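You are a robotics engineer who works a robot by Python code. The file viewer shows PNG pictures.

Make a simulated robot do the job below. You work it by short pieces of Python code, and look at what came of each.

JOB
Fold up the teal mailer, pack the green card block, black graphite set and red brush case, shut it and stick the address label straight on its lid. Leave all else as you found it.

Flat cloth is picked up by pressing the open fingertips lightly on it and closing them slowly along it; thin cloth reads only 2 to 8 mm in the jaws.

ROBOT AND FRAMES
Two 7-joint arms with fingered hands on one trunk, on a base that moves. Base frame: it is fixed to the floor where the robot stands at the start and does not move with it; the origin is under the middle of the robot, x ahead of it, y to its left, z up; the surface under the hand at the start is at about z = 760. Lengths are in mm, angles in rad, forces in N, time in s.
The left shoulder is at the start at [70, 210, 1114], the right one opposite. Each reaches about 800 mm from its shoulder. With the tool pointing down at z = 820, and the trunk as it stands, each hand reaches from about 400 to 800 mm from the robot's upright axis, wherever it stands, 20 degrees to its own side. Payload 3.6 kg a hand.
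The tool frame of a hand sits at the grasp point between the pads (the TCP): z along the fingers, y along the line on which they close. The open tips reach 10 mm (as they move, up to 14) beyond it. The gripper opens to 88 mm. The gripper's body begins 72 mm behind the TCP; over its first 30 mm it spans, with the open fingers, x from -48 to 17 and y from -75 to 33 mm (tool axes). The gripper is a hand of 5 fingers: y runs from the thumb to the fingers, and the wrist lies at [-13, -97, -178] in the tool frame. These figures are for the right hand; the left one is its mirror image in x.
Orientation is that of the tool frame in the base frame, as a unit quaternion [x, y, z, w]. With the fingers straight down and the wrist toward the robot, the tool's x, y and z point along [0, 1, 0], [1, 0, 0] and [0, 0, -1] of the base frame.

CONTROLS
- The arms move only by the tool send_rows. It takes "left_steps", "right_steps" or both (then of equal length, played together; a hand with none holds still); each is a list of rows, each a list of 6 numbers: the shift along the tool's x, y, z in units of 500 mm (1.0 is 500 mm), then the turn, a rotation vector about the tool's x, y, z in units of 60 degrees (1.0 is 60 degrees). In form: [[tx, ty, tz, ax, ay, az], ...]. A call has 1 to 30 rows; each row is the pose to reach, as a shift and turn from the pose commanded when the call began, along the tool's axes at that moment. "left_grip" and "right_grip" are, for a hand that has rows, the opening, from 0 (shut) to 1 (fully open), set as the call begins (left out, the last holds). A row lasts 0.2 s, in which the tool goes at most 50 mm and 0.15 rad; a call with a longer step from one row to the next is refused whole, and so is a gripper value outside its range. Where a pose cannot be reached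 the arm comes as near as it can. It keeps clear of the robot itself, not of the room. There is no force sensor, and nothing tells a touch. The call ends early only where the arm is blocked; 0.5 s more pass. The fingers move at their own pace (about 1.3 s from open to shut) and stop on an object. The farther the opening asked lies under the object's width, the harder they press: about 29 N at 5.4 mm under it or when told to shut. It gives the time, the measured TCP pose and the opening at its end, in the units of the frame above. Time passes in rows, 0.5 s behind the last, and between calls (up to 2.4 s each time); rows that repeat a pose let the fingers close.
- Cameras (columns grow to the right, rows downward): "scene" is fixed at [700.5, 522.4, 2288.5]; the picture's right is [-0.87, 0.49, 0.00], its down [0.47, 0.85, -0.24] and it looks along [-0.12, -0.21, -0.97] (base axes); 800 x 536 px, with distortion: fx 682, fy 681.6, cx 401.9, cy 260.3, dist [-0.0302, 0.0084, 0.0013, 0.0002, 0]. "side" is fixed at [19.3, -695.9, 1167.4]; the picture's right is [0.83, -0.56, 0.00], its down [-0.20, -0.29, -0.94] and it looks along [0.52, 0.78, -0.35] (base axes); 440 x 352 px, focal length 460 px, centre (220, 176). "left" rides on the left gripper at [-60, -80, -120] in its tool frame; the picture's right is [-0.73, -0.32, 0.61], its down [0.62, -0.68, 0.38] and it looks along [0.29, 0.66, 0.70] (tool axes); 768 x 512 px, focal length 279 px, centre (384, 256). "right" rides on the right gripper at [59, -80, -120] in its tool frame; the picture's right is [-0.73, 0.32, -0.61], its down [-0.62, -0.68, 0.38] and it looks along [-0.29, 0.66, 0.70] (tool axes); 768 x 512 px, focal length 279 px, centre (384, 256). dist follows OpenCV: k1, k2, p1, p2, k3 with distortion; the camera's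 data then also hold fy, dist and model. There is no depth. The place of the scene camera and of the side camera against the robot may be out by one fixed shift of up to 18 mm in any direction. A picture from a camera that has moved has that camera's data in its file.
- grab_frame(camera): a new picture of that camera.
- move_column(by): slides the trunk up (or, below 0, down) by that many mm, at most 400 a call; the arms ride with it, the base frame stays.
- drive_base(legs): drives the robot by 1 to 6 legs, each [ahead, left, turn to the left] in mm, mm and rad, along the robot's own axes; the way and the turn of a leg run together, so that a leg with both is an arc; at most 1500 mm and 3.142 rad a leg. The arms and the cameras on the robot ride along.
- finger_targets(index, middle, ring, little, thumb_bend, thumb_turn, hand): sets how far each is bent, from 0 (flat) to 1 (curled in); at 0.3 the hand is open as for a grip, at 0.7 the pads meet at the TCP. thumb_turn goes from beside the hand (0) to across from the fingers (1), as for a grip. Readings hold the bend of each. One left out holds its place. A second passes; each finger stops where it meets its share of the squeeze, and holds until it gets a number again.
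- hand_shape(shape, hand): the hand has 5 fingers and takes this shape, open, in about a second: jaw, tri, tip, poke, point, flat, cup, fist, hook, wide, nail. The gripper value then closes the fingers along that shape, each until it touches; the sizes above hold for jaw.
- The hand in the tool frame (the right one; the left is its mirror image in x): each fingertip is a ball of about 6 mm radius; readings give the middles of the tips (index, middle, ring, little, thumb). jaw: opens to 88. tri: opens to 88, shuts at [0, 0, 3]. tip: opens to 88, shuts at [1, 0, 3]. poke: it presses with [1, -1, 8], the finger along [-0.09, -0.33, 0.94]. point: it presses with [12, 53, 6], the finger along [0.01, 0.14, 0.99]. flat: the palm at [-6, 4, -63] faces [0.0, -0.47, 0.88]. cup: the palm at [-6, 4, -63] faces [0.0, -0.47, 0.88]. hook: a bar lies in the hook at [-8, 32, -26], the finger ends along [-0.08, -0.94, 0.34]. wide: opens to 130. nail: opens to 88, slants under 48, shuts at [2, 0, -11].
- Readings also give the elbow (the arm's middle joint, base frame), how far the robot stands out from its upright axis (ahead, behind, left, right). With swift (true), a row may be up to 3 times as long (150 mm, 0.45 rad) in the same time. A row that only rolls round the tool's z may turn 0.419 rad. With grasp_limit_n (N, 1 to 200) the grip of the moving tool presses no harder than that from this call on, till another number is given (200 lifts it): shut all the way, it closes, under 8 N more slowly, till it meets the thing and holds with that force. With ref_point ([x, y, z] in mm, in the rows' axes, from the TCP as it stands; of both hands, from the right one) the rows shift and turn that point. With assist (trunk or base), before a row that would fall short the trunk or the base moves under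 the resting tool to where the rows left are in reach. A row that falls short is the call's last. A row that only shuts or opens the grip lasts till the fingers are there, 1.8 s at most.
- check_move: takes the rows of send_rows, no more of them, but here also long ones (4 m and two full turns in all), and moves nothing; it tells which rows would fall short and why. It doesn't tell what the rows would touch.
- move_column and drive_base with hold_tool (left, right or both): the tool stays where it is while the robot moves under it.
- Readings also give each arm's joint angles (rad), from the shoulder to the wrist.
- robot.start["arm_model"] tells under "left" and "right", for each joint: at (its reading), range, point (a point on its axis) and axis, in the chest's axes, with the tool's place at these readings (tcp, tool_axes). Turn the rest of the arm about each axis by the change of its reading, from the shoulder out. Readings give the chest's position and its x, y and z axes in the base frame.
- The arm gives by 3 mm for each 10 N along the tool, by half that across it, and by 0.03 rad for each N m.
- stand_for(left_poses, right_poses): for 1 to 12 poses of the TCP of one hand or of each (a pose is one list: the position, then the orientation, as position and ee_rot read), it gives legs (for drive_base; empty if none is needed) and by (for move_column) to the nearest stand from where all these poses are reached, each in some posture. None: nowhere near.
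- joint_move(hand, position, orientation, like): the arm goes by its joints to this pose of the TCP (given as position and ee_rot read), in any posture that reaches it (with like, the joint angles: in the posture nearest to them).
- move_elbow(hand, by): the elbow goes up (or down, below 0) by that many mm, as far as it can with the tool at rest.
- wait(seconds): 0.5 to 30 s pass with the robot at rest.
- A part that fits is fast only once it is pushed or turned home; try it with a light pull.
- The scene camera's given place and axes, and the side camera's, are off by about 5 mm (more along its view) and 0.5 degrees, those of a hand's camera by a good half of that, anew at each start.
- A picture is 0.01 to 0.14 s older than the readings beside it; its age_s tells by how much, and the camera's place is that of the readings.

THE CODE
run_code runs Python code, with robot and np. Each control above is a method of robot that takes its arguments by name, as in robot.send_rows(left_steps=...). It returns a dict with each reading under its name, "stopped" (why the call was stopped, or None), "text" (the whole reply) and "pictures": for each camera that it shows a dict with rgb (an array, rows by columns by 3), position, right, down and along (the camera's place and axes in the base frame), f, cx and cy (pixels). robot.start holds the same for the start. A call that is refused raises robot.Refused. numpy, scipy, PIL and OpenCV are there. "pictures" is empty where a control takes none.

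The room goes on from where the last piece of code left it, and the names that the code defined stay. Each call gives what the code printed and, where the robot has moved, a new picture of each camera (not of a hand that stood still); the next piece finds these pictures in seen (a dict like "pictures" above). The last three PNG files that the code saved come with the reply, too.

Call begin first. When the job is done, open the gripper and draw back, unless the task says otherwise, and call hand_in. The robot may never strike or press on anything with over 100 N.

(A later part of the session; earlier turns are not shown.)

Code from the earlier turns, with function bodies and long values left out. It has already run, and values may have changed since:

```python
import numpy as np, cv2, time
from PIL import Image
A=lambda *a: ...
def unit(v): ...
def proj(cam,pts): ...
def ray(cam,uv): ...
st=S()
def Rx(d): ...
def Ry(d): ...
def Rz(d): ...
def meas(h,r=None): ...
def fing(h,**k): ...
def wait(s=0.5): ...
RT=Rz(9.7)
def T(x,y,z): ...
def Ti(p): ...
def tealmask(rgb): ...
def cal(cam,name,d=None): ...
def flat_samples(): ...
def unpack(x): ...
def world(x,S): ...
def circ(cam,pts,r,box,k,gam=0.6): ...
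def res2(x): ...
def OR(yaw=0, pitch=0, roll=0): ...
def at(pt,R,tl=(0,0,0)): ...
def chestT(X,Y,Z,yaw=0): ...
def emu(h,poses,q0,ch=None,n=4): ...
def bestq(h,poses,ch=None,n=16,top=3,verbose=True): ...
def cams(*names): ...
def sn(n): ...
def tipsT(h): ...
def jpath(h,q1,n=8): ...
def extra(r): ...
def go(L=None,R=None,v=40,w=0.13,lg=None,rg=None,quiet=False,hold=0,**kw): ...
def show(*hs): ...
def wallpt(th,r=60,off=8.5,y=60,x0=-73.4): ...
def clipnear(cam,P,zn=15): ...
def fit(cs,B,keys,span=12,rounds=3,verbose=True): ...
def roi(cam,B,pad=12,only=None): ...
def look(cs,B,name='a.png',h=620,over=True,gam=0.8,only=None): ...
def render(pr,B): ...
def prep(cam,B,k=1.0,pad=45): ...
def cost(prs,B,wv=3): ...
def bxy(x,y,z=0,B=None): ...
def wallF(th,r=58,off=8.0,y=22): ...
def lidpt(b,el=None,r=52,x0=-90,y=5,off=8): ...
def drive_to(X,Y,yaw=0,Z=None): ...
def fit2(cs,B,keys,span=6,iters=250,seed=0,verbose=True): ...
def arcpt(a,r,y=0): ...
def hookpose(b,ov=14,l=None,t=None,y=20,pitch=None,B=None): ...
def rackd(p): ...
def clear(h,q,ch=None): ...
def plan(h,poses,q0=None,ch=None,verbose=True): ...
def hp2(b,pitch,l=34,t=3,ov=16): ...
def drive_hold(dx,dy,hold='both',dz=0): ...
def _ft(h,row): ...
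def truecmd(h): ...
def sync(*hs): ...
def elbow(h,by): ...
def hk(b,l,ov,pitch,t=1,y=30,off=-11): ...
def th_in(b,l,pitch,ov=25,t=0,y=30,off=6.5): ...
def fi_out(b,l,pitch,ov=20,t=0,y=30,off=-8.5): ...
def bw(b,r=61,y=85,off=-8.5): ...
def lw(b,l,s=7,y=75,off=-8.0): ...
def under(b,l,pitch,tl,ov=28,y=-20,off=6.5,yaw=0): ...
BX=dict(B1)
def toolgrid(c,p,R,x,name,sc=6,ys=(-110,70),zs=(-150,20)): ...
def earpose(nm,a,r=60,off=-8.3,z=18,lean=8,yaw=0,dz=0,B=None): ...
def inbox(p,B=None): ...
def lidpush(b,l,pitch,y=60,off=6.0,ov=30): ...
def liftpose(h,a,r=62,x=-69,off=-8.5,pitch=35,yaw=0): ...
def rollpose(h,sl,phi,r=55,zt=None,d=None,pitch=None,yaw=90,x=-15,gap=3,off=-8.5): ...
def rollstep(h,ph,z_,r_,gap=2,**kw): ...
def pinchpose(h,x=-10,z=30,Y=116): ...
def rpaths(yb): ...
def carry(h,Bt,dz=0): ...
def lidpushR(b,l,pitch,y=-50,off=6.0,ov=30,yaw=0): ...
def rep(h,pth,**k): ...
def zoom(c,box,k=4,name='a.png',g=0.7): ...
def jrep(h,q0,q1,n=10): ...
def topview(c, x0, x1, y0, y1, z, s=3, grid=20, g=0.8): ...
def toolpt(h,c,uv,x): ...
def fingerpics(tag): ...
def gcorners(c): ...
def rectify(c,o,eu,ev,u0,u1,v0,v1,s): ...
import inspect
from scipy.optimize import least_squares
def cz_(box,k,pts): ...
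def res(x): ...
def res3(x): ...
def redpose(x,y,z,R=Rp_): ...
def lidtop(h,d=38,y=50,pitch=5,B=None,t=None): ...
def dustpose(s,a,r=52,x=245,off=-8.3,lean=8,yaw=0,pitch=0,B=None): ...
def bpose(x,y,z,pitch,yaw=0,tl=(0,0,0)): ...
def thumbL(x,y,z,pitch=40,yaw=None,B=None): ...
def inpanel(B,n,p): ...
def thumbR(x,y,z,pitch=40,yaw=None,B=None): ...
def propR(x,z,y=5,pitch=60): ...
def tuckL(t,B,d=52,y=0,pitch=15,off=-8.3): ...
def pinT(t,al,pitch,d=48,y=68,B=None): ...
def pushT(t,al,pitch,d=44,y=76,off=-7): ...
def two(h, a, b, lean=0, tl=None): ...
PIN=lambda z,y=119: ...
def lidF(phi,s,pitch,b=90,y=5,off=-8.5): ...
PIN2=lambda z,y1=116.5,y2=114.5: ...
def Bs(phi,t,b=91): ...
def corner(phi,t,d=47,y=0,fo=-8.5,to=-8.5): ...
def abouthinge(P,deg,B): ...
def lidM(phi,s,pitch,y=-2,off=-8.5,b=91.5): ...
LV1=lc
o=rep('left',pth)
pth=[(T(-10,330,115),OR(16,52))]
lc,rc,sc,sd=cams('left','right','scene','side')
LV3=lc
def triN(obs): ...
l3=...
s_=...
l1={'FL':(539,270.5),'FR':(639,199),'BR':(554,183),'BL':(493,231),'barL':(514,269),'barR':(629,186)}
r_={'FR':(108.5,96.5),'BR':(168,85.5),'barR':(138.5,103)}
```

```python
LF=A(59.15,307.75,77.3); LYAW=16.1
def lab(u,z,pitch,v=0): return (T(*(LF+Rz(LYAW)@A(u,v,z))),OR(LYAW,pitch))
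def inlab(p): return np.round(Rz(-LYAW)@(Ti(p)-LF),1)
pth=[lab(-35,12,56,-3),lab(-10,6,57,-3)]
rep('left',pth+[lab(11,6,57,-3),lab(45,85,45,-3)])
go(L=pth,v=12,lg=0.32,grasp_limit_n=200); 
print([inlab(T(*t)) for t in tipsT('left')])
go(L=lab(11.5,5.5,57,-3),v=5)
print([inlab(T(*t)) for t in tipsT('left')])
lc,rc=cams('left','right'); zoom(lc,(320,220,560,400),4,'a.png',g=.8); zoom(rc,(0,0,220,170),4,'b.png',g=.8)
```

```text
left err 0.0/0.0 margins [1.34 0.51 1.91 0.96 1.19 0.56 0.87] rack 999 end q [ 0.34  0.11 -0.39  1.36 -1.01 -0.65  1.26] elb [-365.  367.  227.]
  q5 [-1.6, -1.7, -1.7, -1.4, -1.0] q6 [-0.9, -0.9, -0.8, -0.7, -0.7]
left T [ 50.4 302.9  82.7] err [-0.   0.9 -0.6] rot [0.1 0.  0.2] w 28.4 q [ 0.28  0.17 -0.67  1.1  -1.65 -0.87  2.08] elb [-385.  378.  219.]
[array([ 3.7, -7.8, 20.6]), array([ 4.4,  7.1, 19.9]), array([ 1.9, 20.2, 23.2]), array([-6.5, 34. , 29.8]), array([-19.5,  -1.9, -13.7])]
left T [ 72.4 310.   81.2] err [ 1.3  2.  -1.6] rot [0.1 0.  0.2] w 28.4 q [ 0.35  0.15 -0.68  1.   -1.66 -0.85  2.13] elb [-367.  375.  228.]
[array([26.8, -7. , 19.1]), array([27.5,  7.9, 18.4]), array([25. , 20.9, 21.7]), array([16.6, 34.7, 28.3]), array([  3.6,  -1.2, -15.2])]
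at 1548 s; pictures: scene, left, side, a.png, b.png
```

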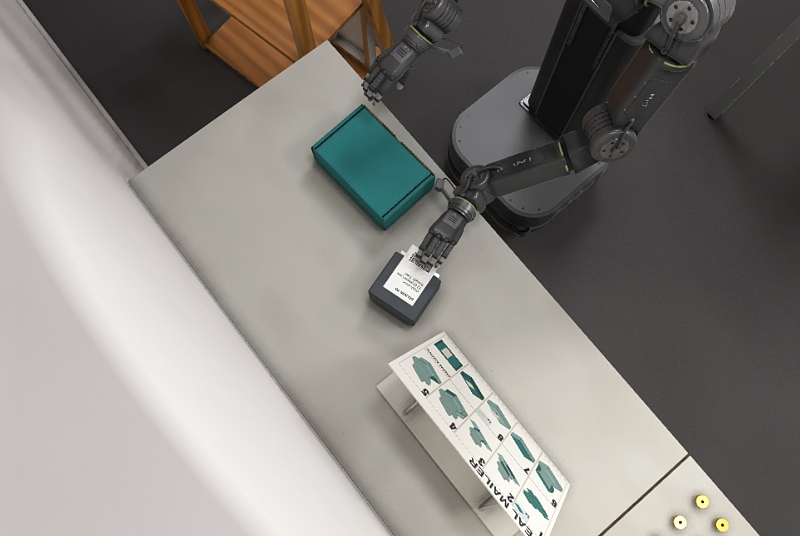

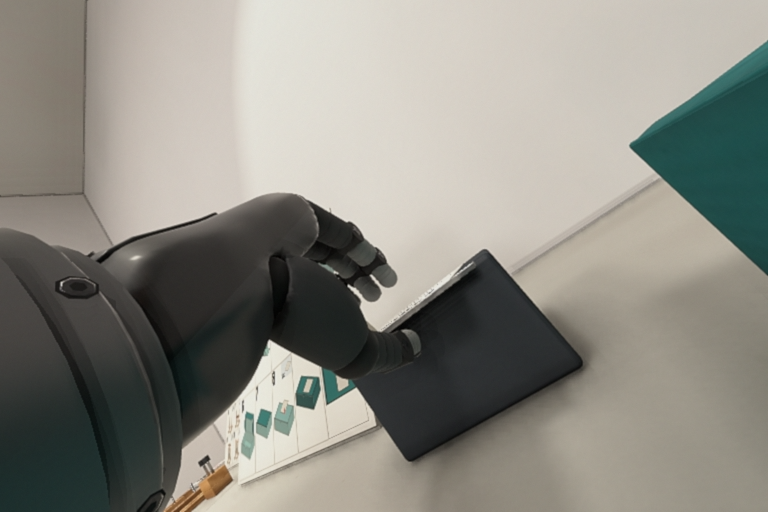

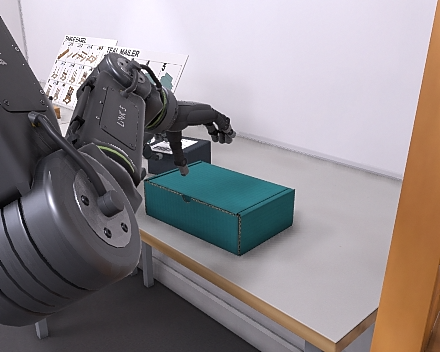

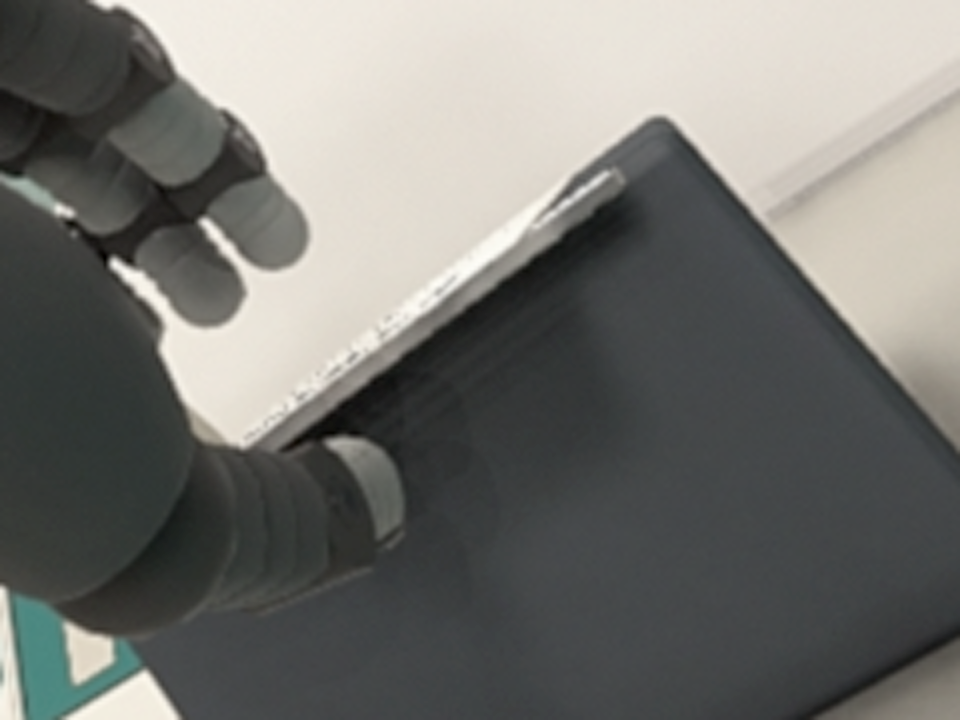

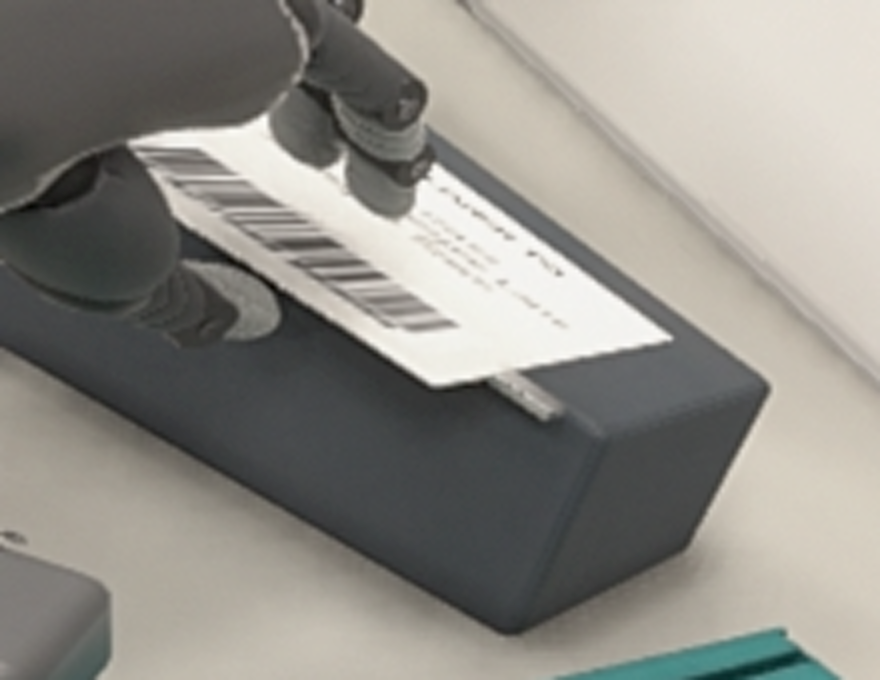

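```python
go(L=lab(10.5,7.5,57,-3),v=3,quiet=True)
go(lg=0.0,grasp_limit_n=7); wait(1.5); show('left')
print([inlab(T(*t)) for t in tipsT('left')])
lc,rc,sc=cams('left','right','scene'); zoom(lc,(320,220,560,400),4,'a.png',g=.8); zoom(rc,(0,0,220,170),4,'b.png',g=.8)
```

```text
left T [ 69.6 309.   84.3] err [-0.5  1.2 -0.5] rot [ 0.3 -0.   0.3] w 0.9 q [ 0.35  0.16 -0.68  1.02 -1.65 -0.85  2.12] elb [-368.  377.  224.]
left T [ 69.6 308.9  84.2] err [-0.4  1.1 -0.6] rot [ 0.3 -0.1  0.2] w 0.8 q [ 0.35  0.16 -0.68  1.02 -1.65 -0.85  2.12] elb [-368.  377.  224.]
[array([13.6, -6.8,  5.8]), array([13.9,  8.6,  7.9]), array([ 9.2, 21.6,  5.3]), array([ 1.3, 34.3, 13.1]), array([ 6.1, -3.4, -2.9])]
at 1553 s; pictures: scene, left, side, a.png, b.png
```

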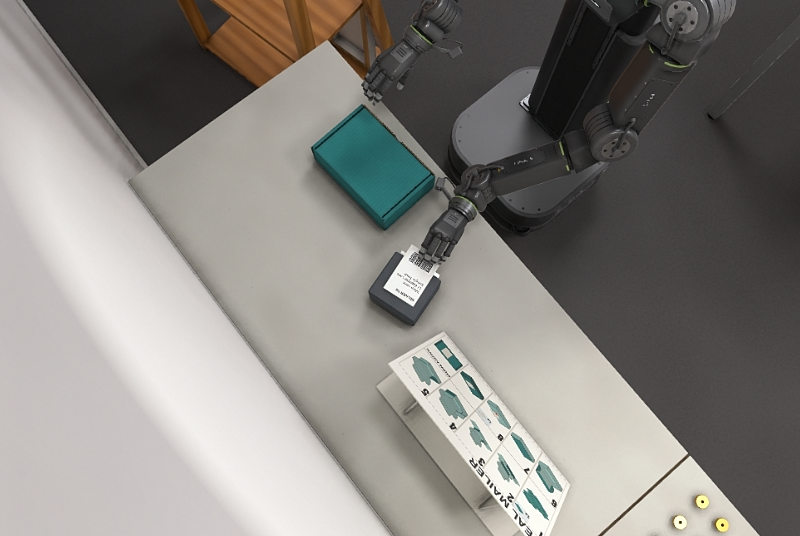

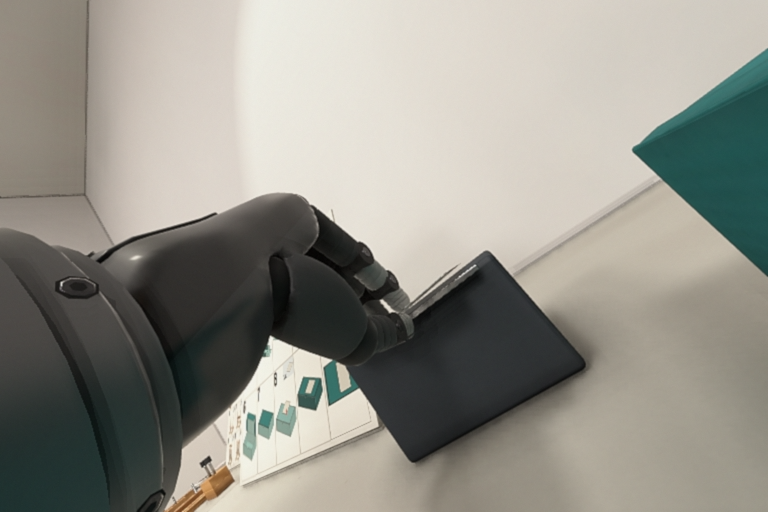

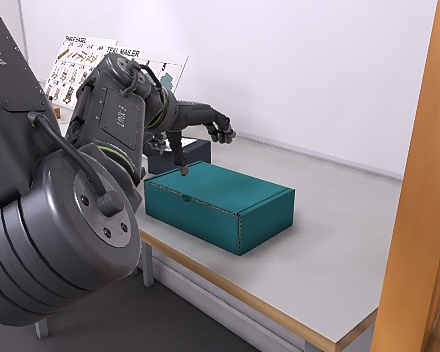

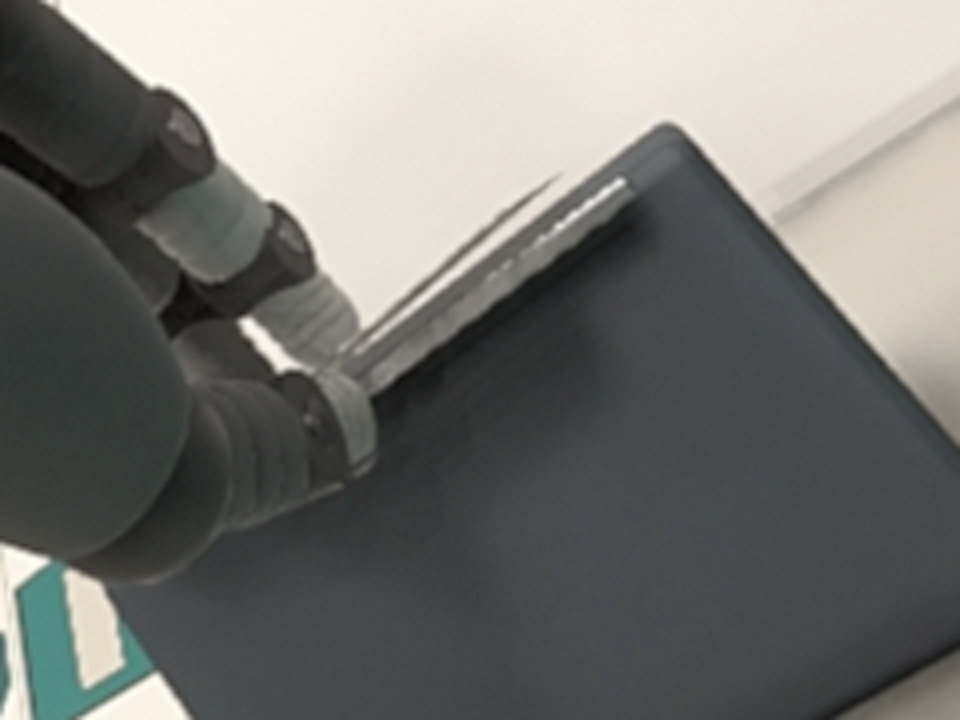

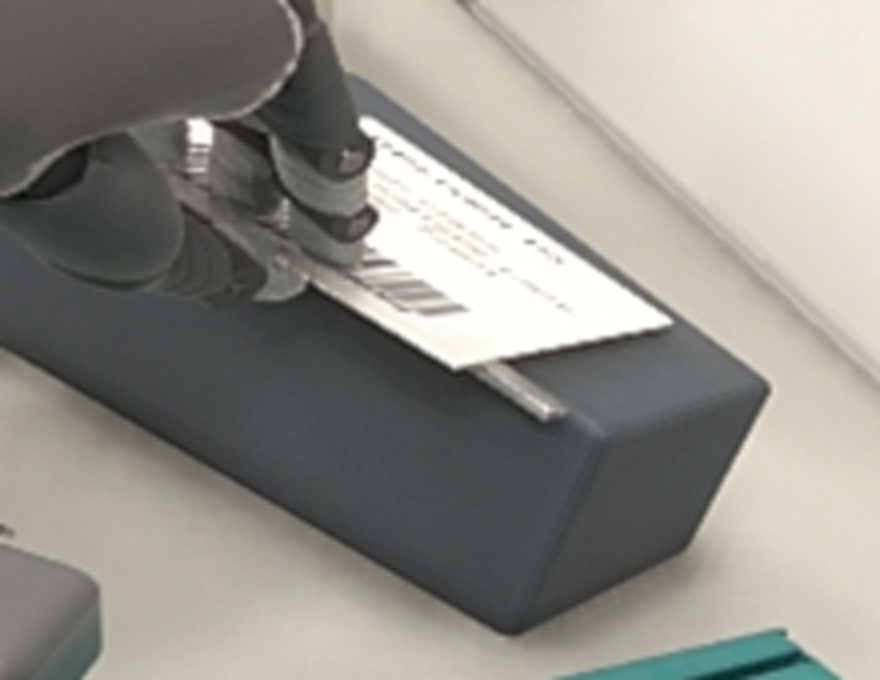

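```python
go(L=[lab(11.5,16,57,-3),lab(14,30,58,-3)],v=4)
print([inlab(T(*t)) for t in tipsT('left')])
lc,rc,sc=cams('left','right','scene'); zoom(lc,(320,220,560,400),4,'a.png',g=.8); zoom(rc,(0,0,220,170),4,'b.png',g=.8); zoom(sc,(355,230,455,335),8,'c.png',g=1.0)
```

```text
left T [ 73.6 309.1 107.1] err [ 0.2  0.4 -0.2] rot [-0.2  0.1 -0. ] w 1.5 q [ 0.33  0.18 -0.65  1.12 -1.61 -0.83  2.03] elb [-372.  383.  225.]
[array([18.4, -7.7, 30.7]), array([15.4,  5.8, 27.8]), array([11.8, 19.1, 28.2]), array([ 5.3, 33.5, 35.6]), array([11.5, -3. , 20.3])]
at 1555 s; pictures: scene, left, side, a.png, b.png, c.png
```

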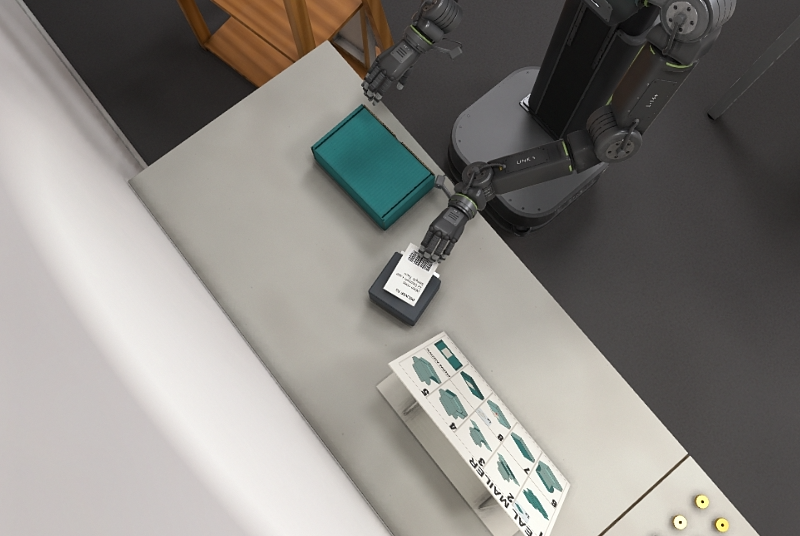

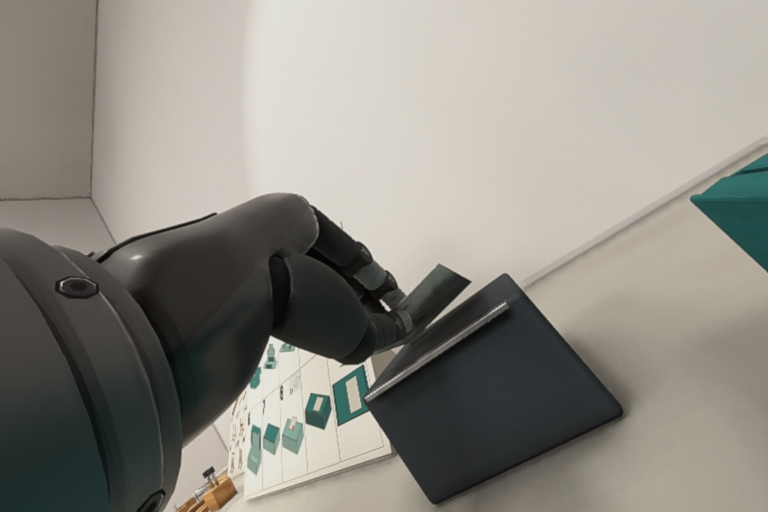

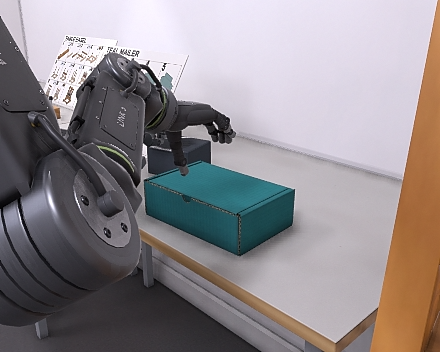

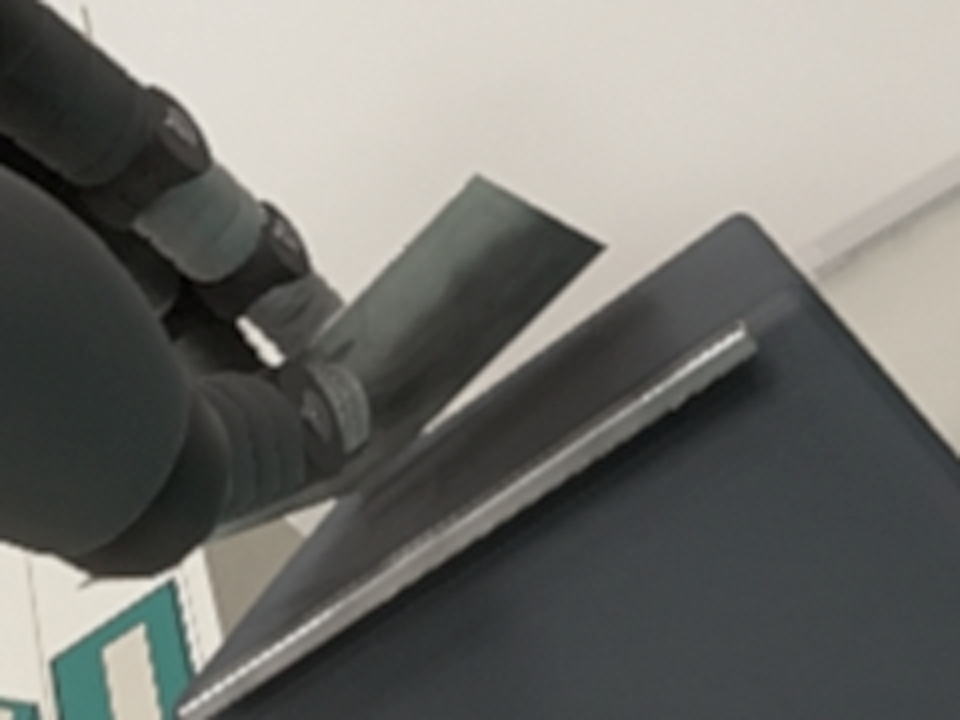

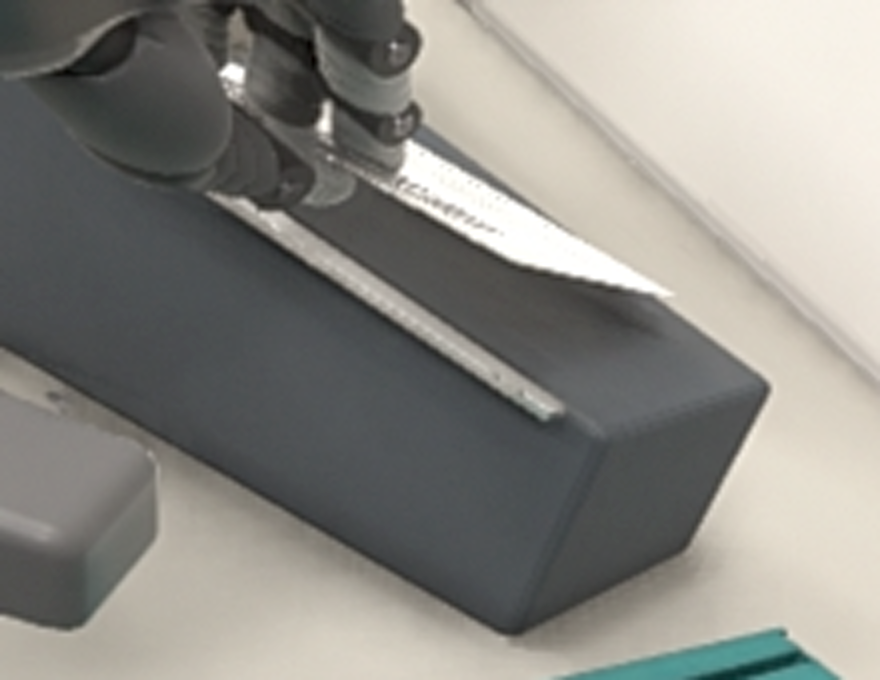

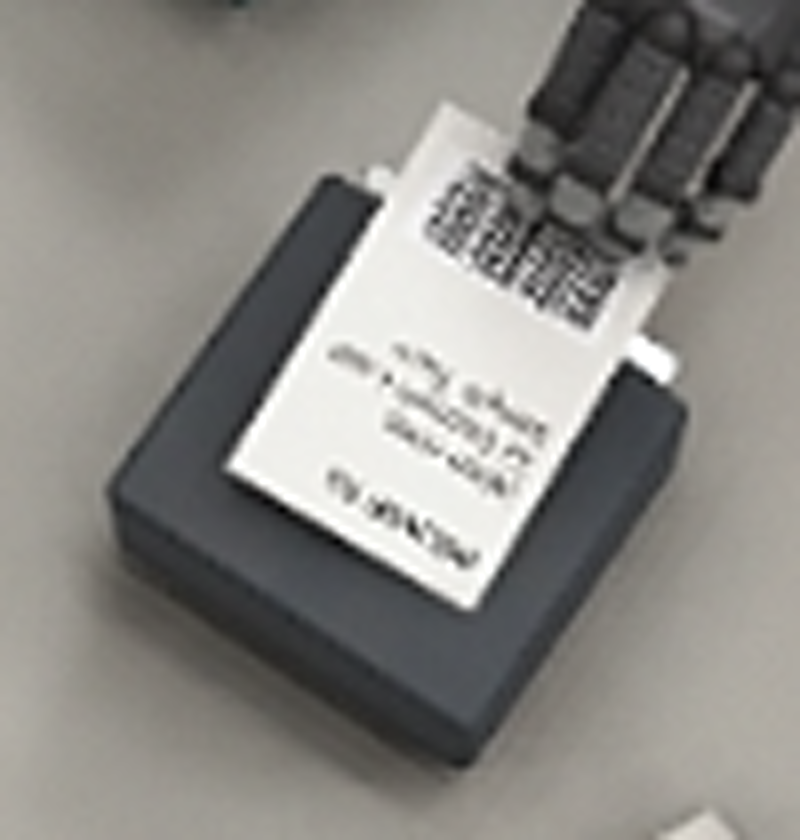

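```python
print(st.last['left_bend'],st.last['left_fingertips'])
fing('left',ring=0.5,little=0.5); wait(.5)
print(st.last['left_bend'],st.last['left_fingertips'])
lc,rc,sc=cams('left','right','scene'); zoom(lc,(320,220,560,400),4,'a.png',g=.8); zoom(rc,(0,0,220,170),4,'b.png',g=.8); zoom(sc,(355,230,455,335),8,'c.png',g=1.0)
```

```text
[0.71, 0.72, 0.73, 0.72, 0.66, 1.0] [[-5.0, 2.9, 3.0], [8.5, -1.1, 2.0], [21.8, -2.7, -1.3], [36.2, 0.2, -10.8], [-0.3, -9.5, 2.7]]
[0.71, 0.72, 0.71, 0.7, 0.66, 1.0] [[-5.0, 2.9, 3.0], [8.5, -1.1, 2.0], [22.2, 2.9, -1.4], [37.7, 5.4, -8.6], [-0.3, -9.5, 2.7]]
at 1557 s; pictures: scene, side, a.png, b.png, c.png
```

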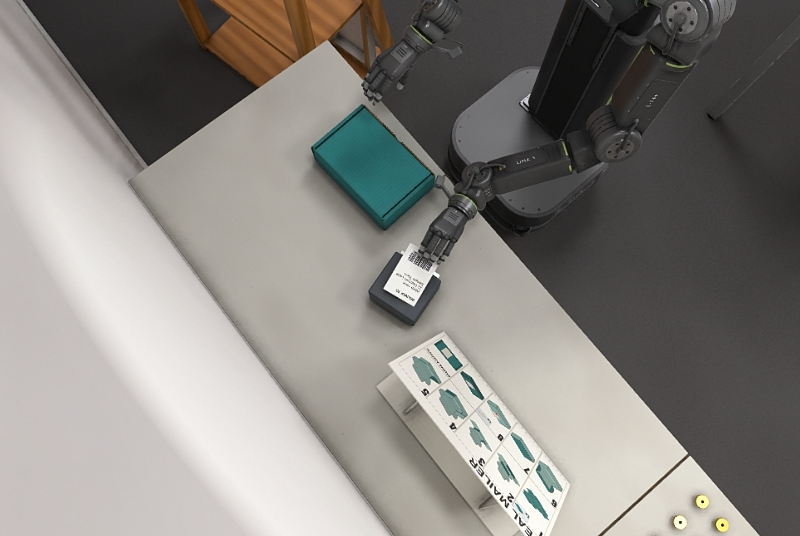

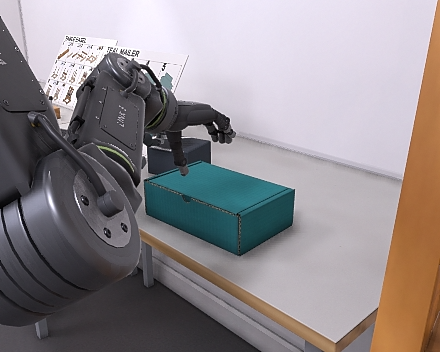

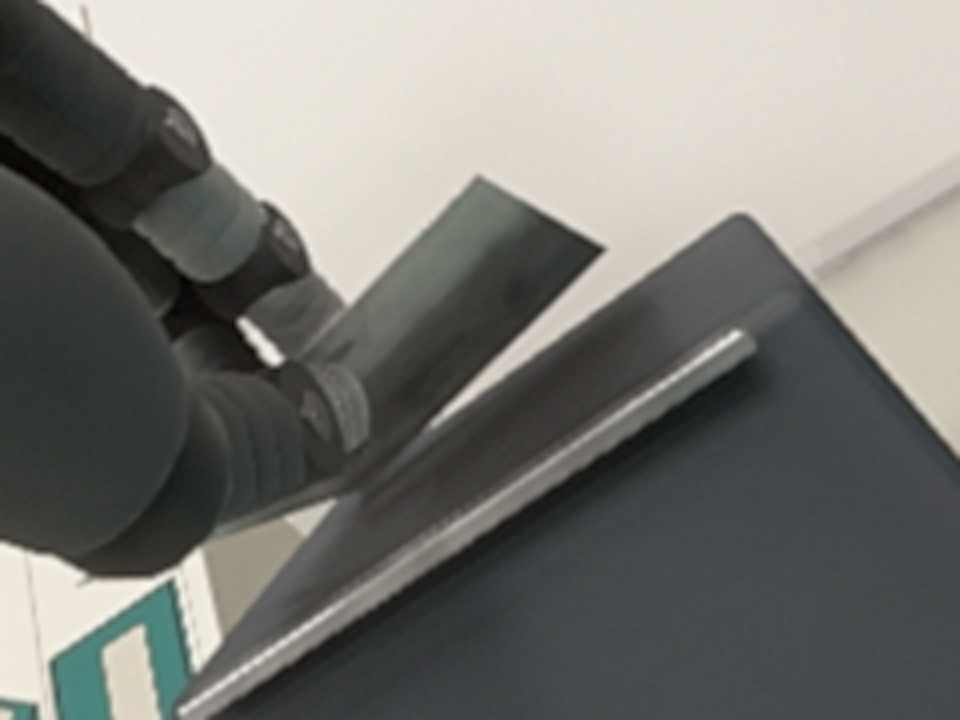

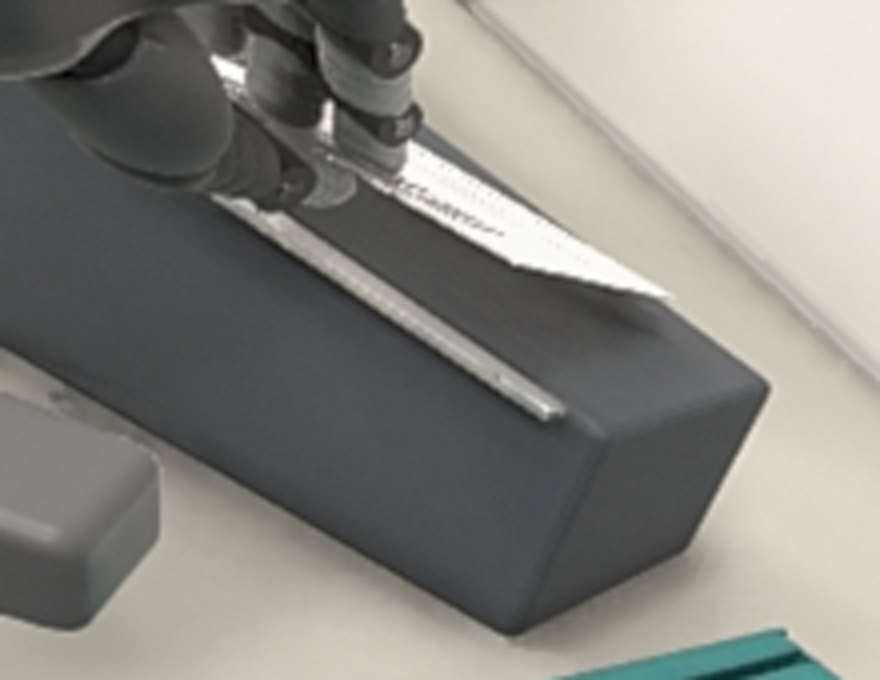

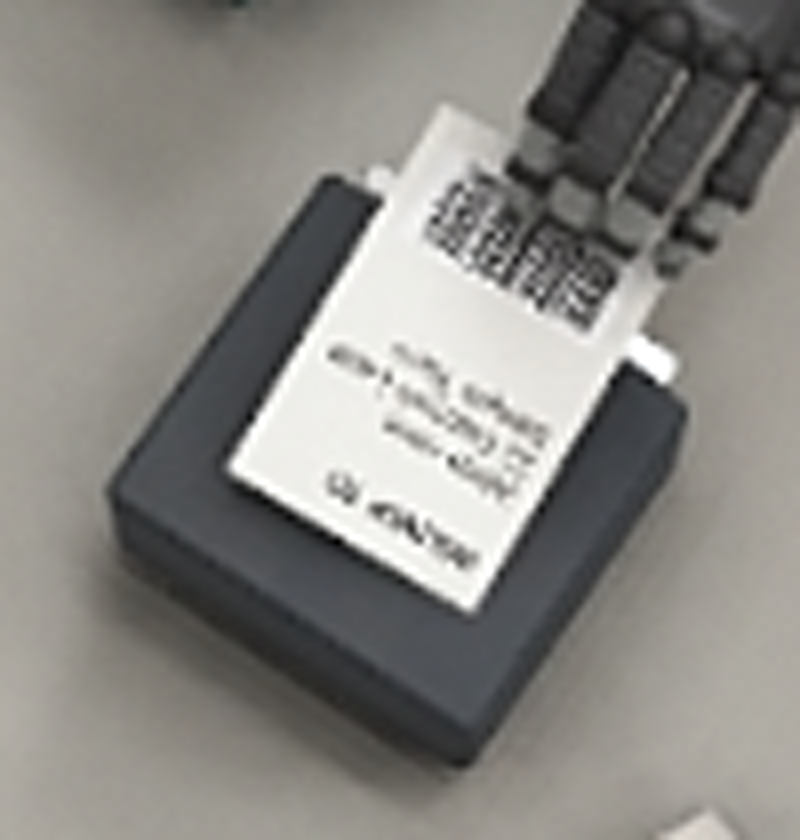

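```python
wait(2)
go(L=[lab(17,50,60,-3),lab(18,75,64,-3),lab(15,95,66,-3)],v=5)
print(st.last['left_bend'],st.last['left_fingertips'])
lc,rc,sc=cams('left','right','scene'); zoom(lc,(320,220,560,400),4,'a.png',g=.8); zoom(sc,(355,225,455,330),8,'c.png',g=1.0)
```

```text
left T [ 74.5 308.1 170.8] err [ 0.1 -1.  -1.5] rot [0.1 0.1 0.2] w 0.0 q [ 0.31  0.22 -0.64  1.29 -1.65 -0.87  1.97] elb [-379.  393.  224.]
[0.71, 0.72, 0.71, 0.7, 0.66, 1.0] [[-5.0, 2.9, 3.0], [8.5, -1.1, 2.0], [22.2, 2.9, -1.4], [37.7, 5.4, -8.6], [-1.3, -7.7, 0.7]]
at 1562 s; pictures: scene, left, side, a.png, c.png
```

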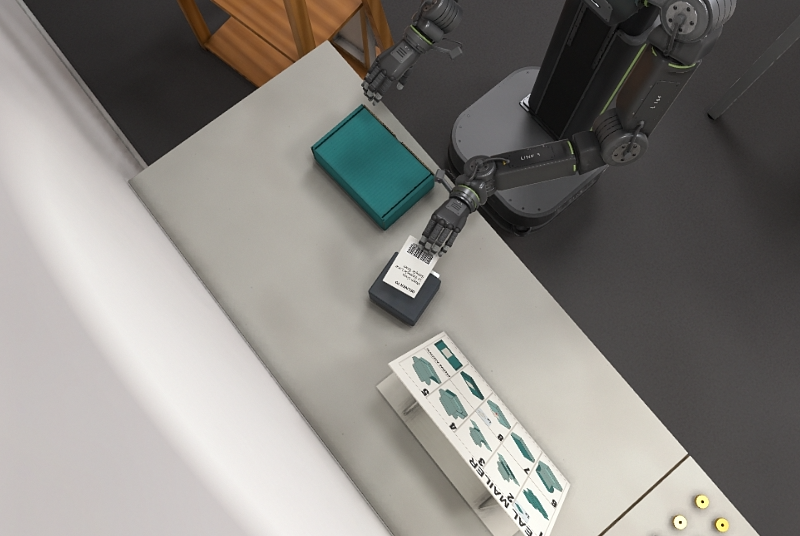

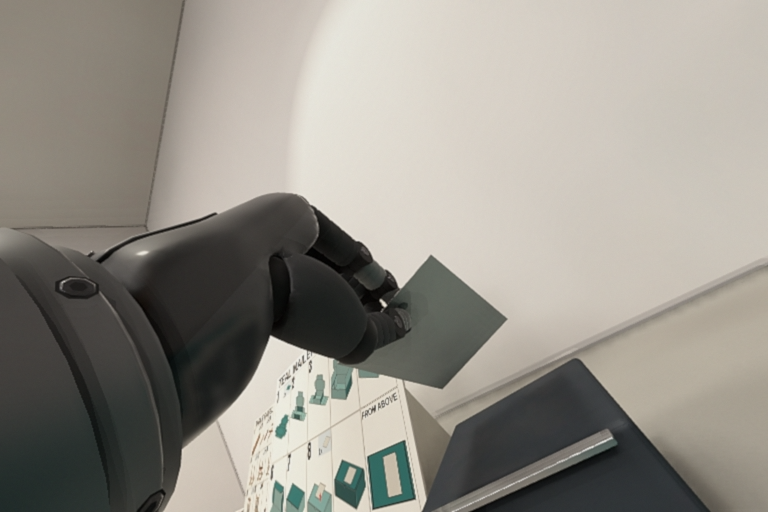

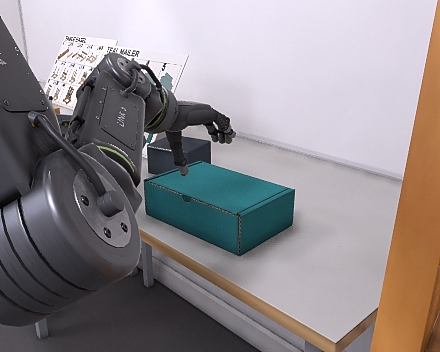

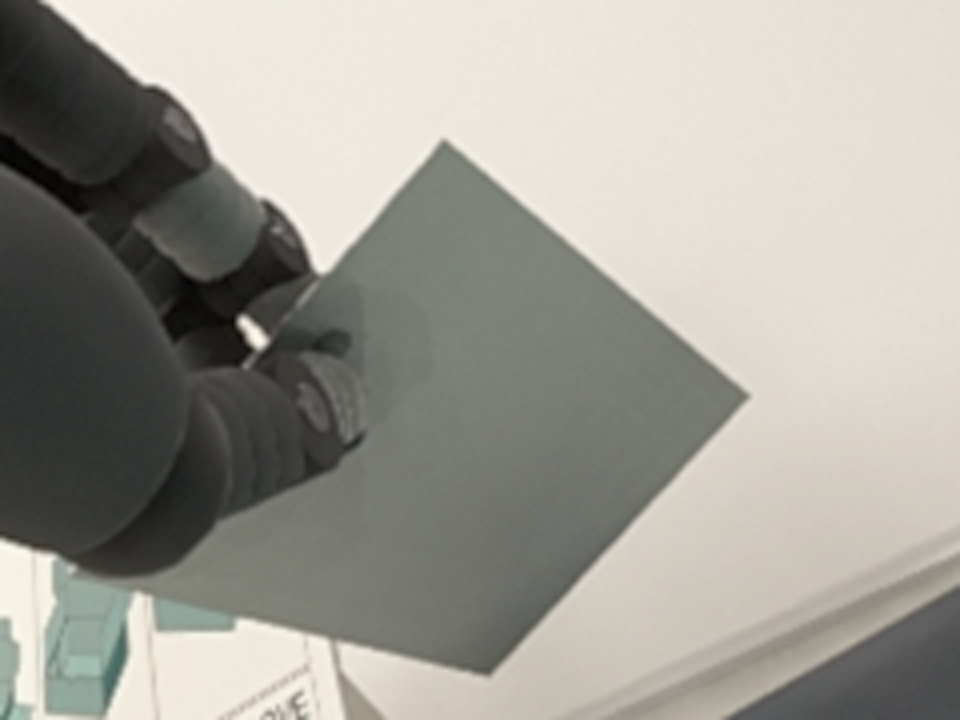

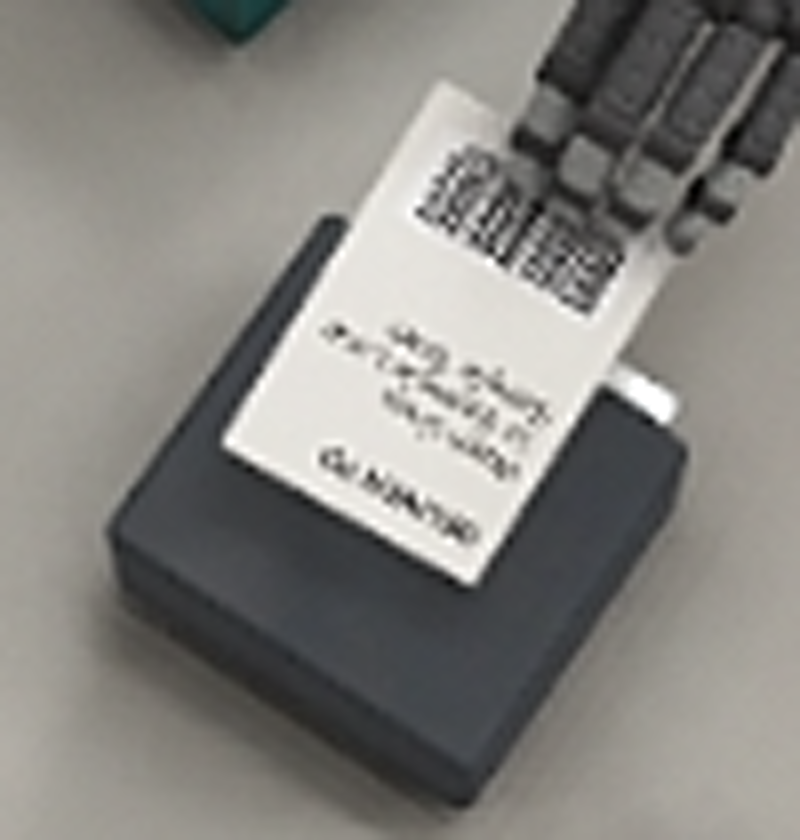

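```python
LW,LL=76.5,114.5
LC={'FR':A(0,-LW/2,0),'FL':A(0,LW/2,0),'BR':A(LL,-LW/2,0),'BL':A(LL,LW/2,0)}
def fitlab(obs,x0):
    def f(x):
        R=Rz(x[3])@Ry(x[4])@Rx(x[5]); out=[]
        for c,k,uv,w in obs: out+=list(w*(proj(c,T(*(x[:3]+R@LC[k]))[None])[0]-uv))
        return np.array(out)
    s=least_squares(f,x0); x=s.x; R=Rz(x[3])@Ry(x[4])@Rx(x[5])
    print('front-mid',np.round(x[:3],1),'yaw,pitch,roll',np.round(x[3:],1),'res',np.round(s.fun,1))
    return (T(*x[:3]),RT@R),x
ul=cz_((320,220),4,[(445,138),(750,396),(489,676)]); us=cz_((355,225),8,[(441,80),(221,443),(475,590)])
obs=[(lc,k,u,1.0) for k,u in zip(['FR','BR','BL'],ul)]+[(sc,k,u,0.7) for k,u in zip(['FR','BR','BL'],us)]
LP,x=fitlab(obs,[65,305,172,16,25,-15])
p,R=meas('left'); LH=(R.T@(LP[0]-p),R.T@LP[1]); print(np.round(LH[0],1)); print(np.round(LH[1],2))
print('tips in label frame',[np.round(LP[1].T@(T(*t)-LP[0]),1) for t in tipsT('left')])
```

```text
front-mid [ 65.2 308.6 171.6] yaw,pitch,roll [ 16.2  27.2 -13.7] res [ 0.  -0.   0.6 -0.6 -0.4  0.3  0.6  0.3  0.4  0.7  0.4  0.5]
[ 3.2 -2.8 -8.3]
[[-0.    0.97  0.24]
 [-0.06 -0.24  0.97]
 [ 1.   -0.01  0.05]]
tips in label frame [array([11. , -9.4,  4.3]), array([10.2,  4.7,  3.5]), array([ 6.6, 17.1, 10.5]), array([-0.8, 31.6, 16.2]), array([ 9.3, -3.3, -5.3])]
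at 1562 s; pictures: none, as the robot has not moved
```

```python
pr=[bpose(-40,-140,215,18),bpose(30,-135,215,8)]
o=rep('right',pr)
if o[3]>45 and o[1]<2: go(R=pr,v=22)
fing('right',index=.5,middle=.5,ring=.5,little=.5,thumb_bend=0,thumb_turn=0); wait(1.5)
print(st.last['right_fingertips'], st.last['left_fingertips'])
lc,rc,sc,sd=cams('left','right','scene','side')
def labelpose(far,tilt,B=None):
    B=B or BX; R=Rz(B['th'])@Ry(tilt); return (T(*(A(*bxy(*far,B=B))-R@A(LL,0,0))),RT@R)
def handfor(LPd,LHh=None):
    LHh=LHh or LH; R=LPd[1]@LHh[1].T; return (LPd[0]-R@LHh[0],R)
pl=[(T(20,290,185),OR(14,66)),handfor(labelpose((50,120,135),27)),handfor(labelpose((57,-20,125),28)),handfor(labelpose((57,-20,82),30))]
rep('left',pl)
for P in pl: print(np.round(inbox(P[0])),'cam',np.round(inbox(P[0]+P[1]@A(-59,-80,-120))),'wrist',np.round(inbox(P[0]+P[1]@A(13,-97,-178))))
Image.fromarray(np.hstack([topview(sc,-80,120,-80,210,77.5,3),topview(rc,-80,120,-80,210,77.5,3)])).save('a.png')
```

```text
right err 0.0/0.0 margins [1.36 1.02 1.91 0.35 2.42 0.22 2.12] rack 68 end q [ 0.66  0.62 -0.66  1.69  0.44 -1.19  0.61] elb [-305. -241.  314.]
  rack [94, 68, 78]
  q5 [-0.0, 0.2, 0.4] q6 [-1.1, -1.1, -1.2]
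right T [ 56.6 -67.7 213.6] err [ 1.4 -0.9 -1.4] rot [0.1 0.1 0.1] w 71.6 q [ 0.64  0.61 -0.62  1.71  0.44 -1.2   0.58] elb [-307. -241.  309.]
[[5.2, 28.2, 3.9], [-8.9, 27.7, 2.3], [-23.9, 29.2, 0.6], [-35.8, 30.1, -9.8], [90.8, -34.2, -73.6]] [[-5.0, 2.9, 3.0], [8.5, -1.1, 2.0], [22.2, 2.9, -1.4], [37.7, 5.4, -8.6], [-1.3, -7.7, 0.7]]
left err 0.1/0.0 margins [1.25 0.28 1.61 0.83 1.06 0.53 1.16] rack 999 end q [ 0.27 -0.12 -0.96  1.12 -1.8  -0.88  1.76] elb [-394.  282.  220.]
  q5 [-1.6, -1.6, -1.7, -1.7, -1.7, -1.7, -1.8, -1.8] q6 [-0.9, -0.8, -0.8, -0.7, -0.8, -0.8, -0.8, -0.9]
[ 17. 223. 185.] cam [-112.  140.  161.] wrist [-184.  200.  169.]
[-44. 116. 185.] cam [-191.   79.  150.] wrist [-243.  154.  174.]
[-36. -24. 177.] cam [-184.  -61.  145.] wrist [-235.   14.  169.]
[-34. -24. 137.] cam [-183.  -61.  110.] wrist [-233.   14.  136.]
at 1568 s; pictures: scene, right, side, a.png
```

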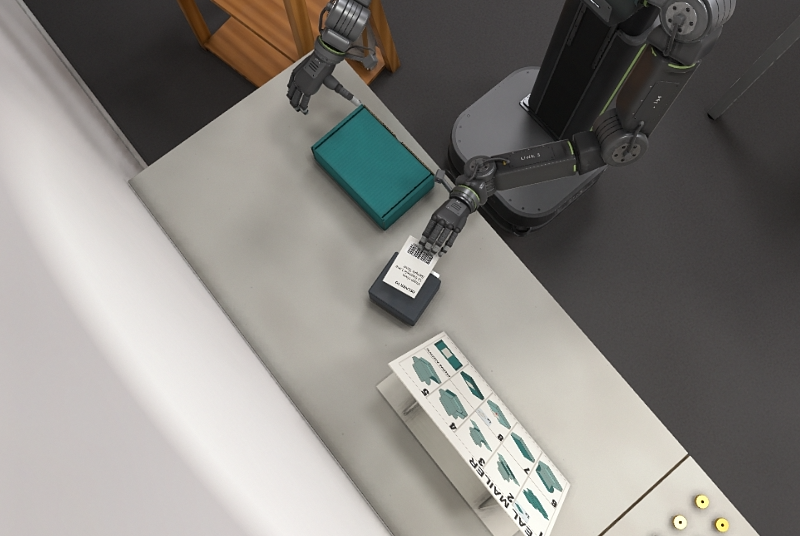

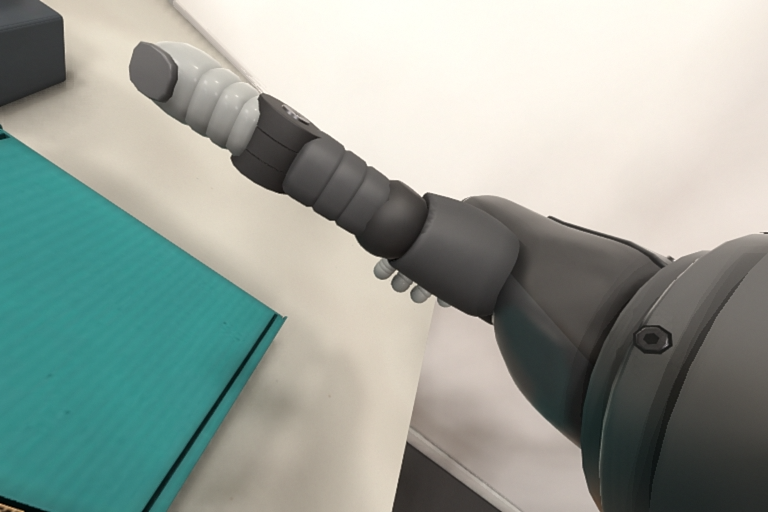

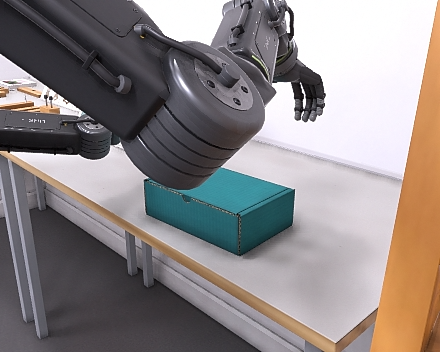

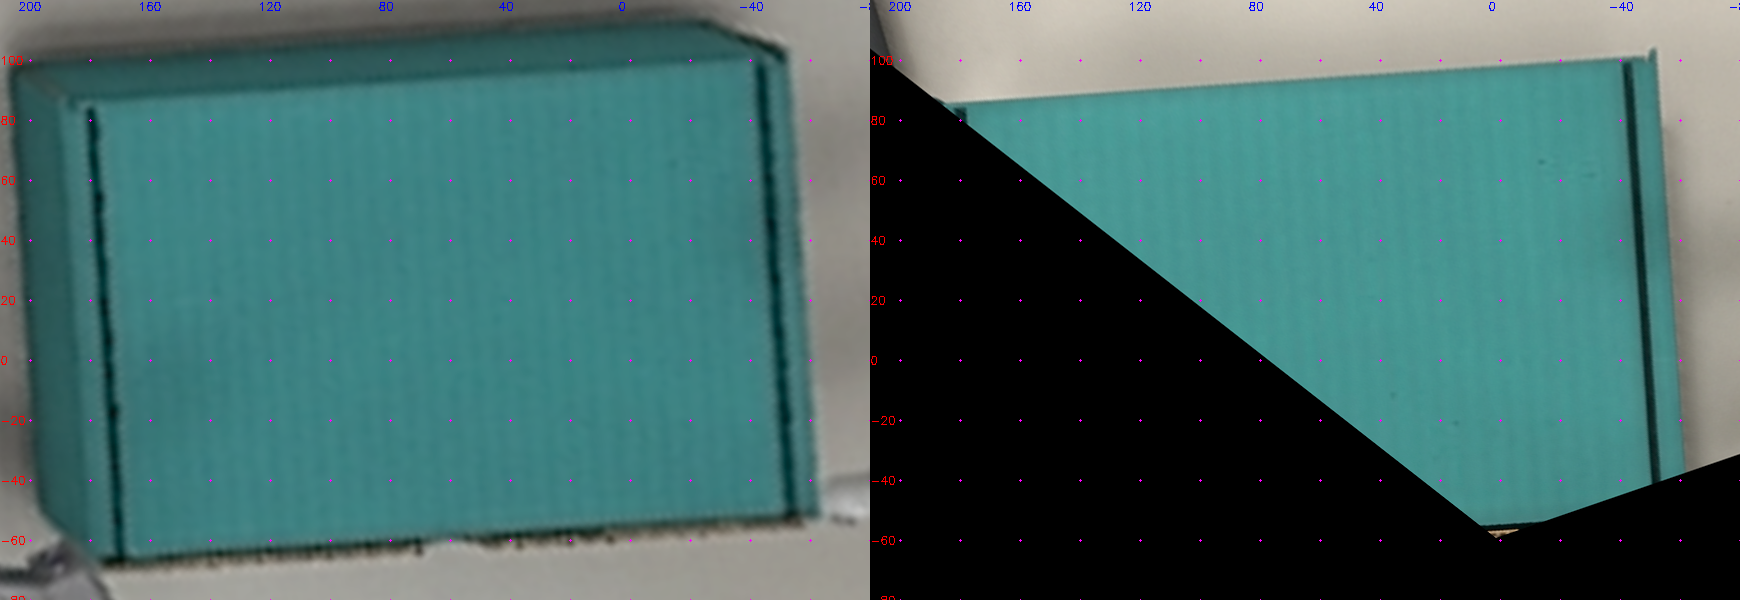

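```python
BX.update({'x':17,'y':63.5,'th':3.9})
pl=[(T(20,290,185),OR(14,66)),handfor(labelpose((50,120,125),27)),handfor(labelpose((57,-20,112),28)),handfor(labelpose((57,-20,94),30))]
go(L=pl,v=14,w=0.06)
pr=[bpose(45,-75,205,5)]; o=rep('right',pr)
if o[3]>45 and o[1]<2 and o[2][5]>0.02: go(R=pr,v=15)
print(st.last['left_fingertips'])
lc,rc,sc,sd=cams('left','right','scene','side')
zoom(lc,(320,220,560,400),4,'a.png',g=.8); zoom(sc,(320,110,440,225),8,'c.png',g=1.0)
```

```text
left T [-14.7  37.8 147.9] err [ 0.4  0.4 -1.4] rot [ 0.1 -0.   0.3] w 0.0 q [ 0.37 -0.06 -1.14  1.17 -1.57 -1.01  1.68] elb [-370.  301.  227.]
right err 0.0/0.0 margins [1.87 0.85 1.87 0.93 2.49 0.14 2.39] rack 115 end q [ 0.72  0.45 -0.7   1.58  0.37 -1.27  0.61] elb [-277. -191.  305.]
  rack [114]
  q5 [0.4] q6 [-1.3]
right T [ 68.1 -10.6 204.4] err [ 1.1 -2.4 -0.6] rot [-0.1 -0.1  0.1] w 118.8 q [ 0.73  0.46 -0.71  1.59  0.38 -1.27  0.62] elb [-278. -193.  309.]
[[-5.0, 2.9, 3.0], [8.5, -1.1, 2.0], [22.2, 2.9, -1.4], [37.7, 5.4, -8.6], [-1.3, -7.7, 0.7]]
at 1576 s; pictures: scene, right, left, side, a.png, c.png
```

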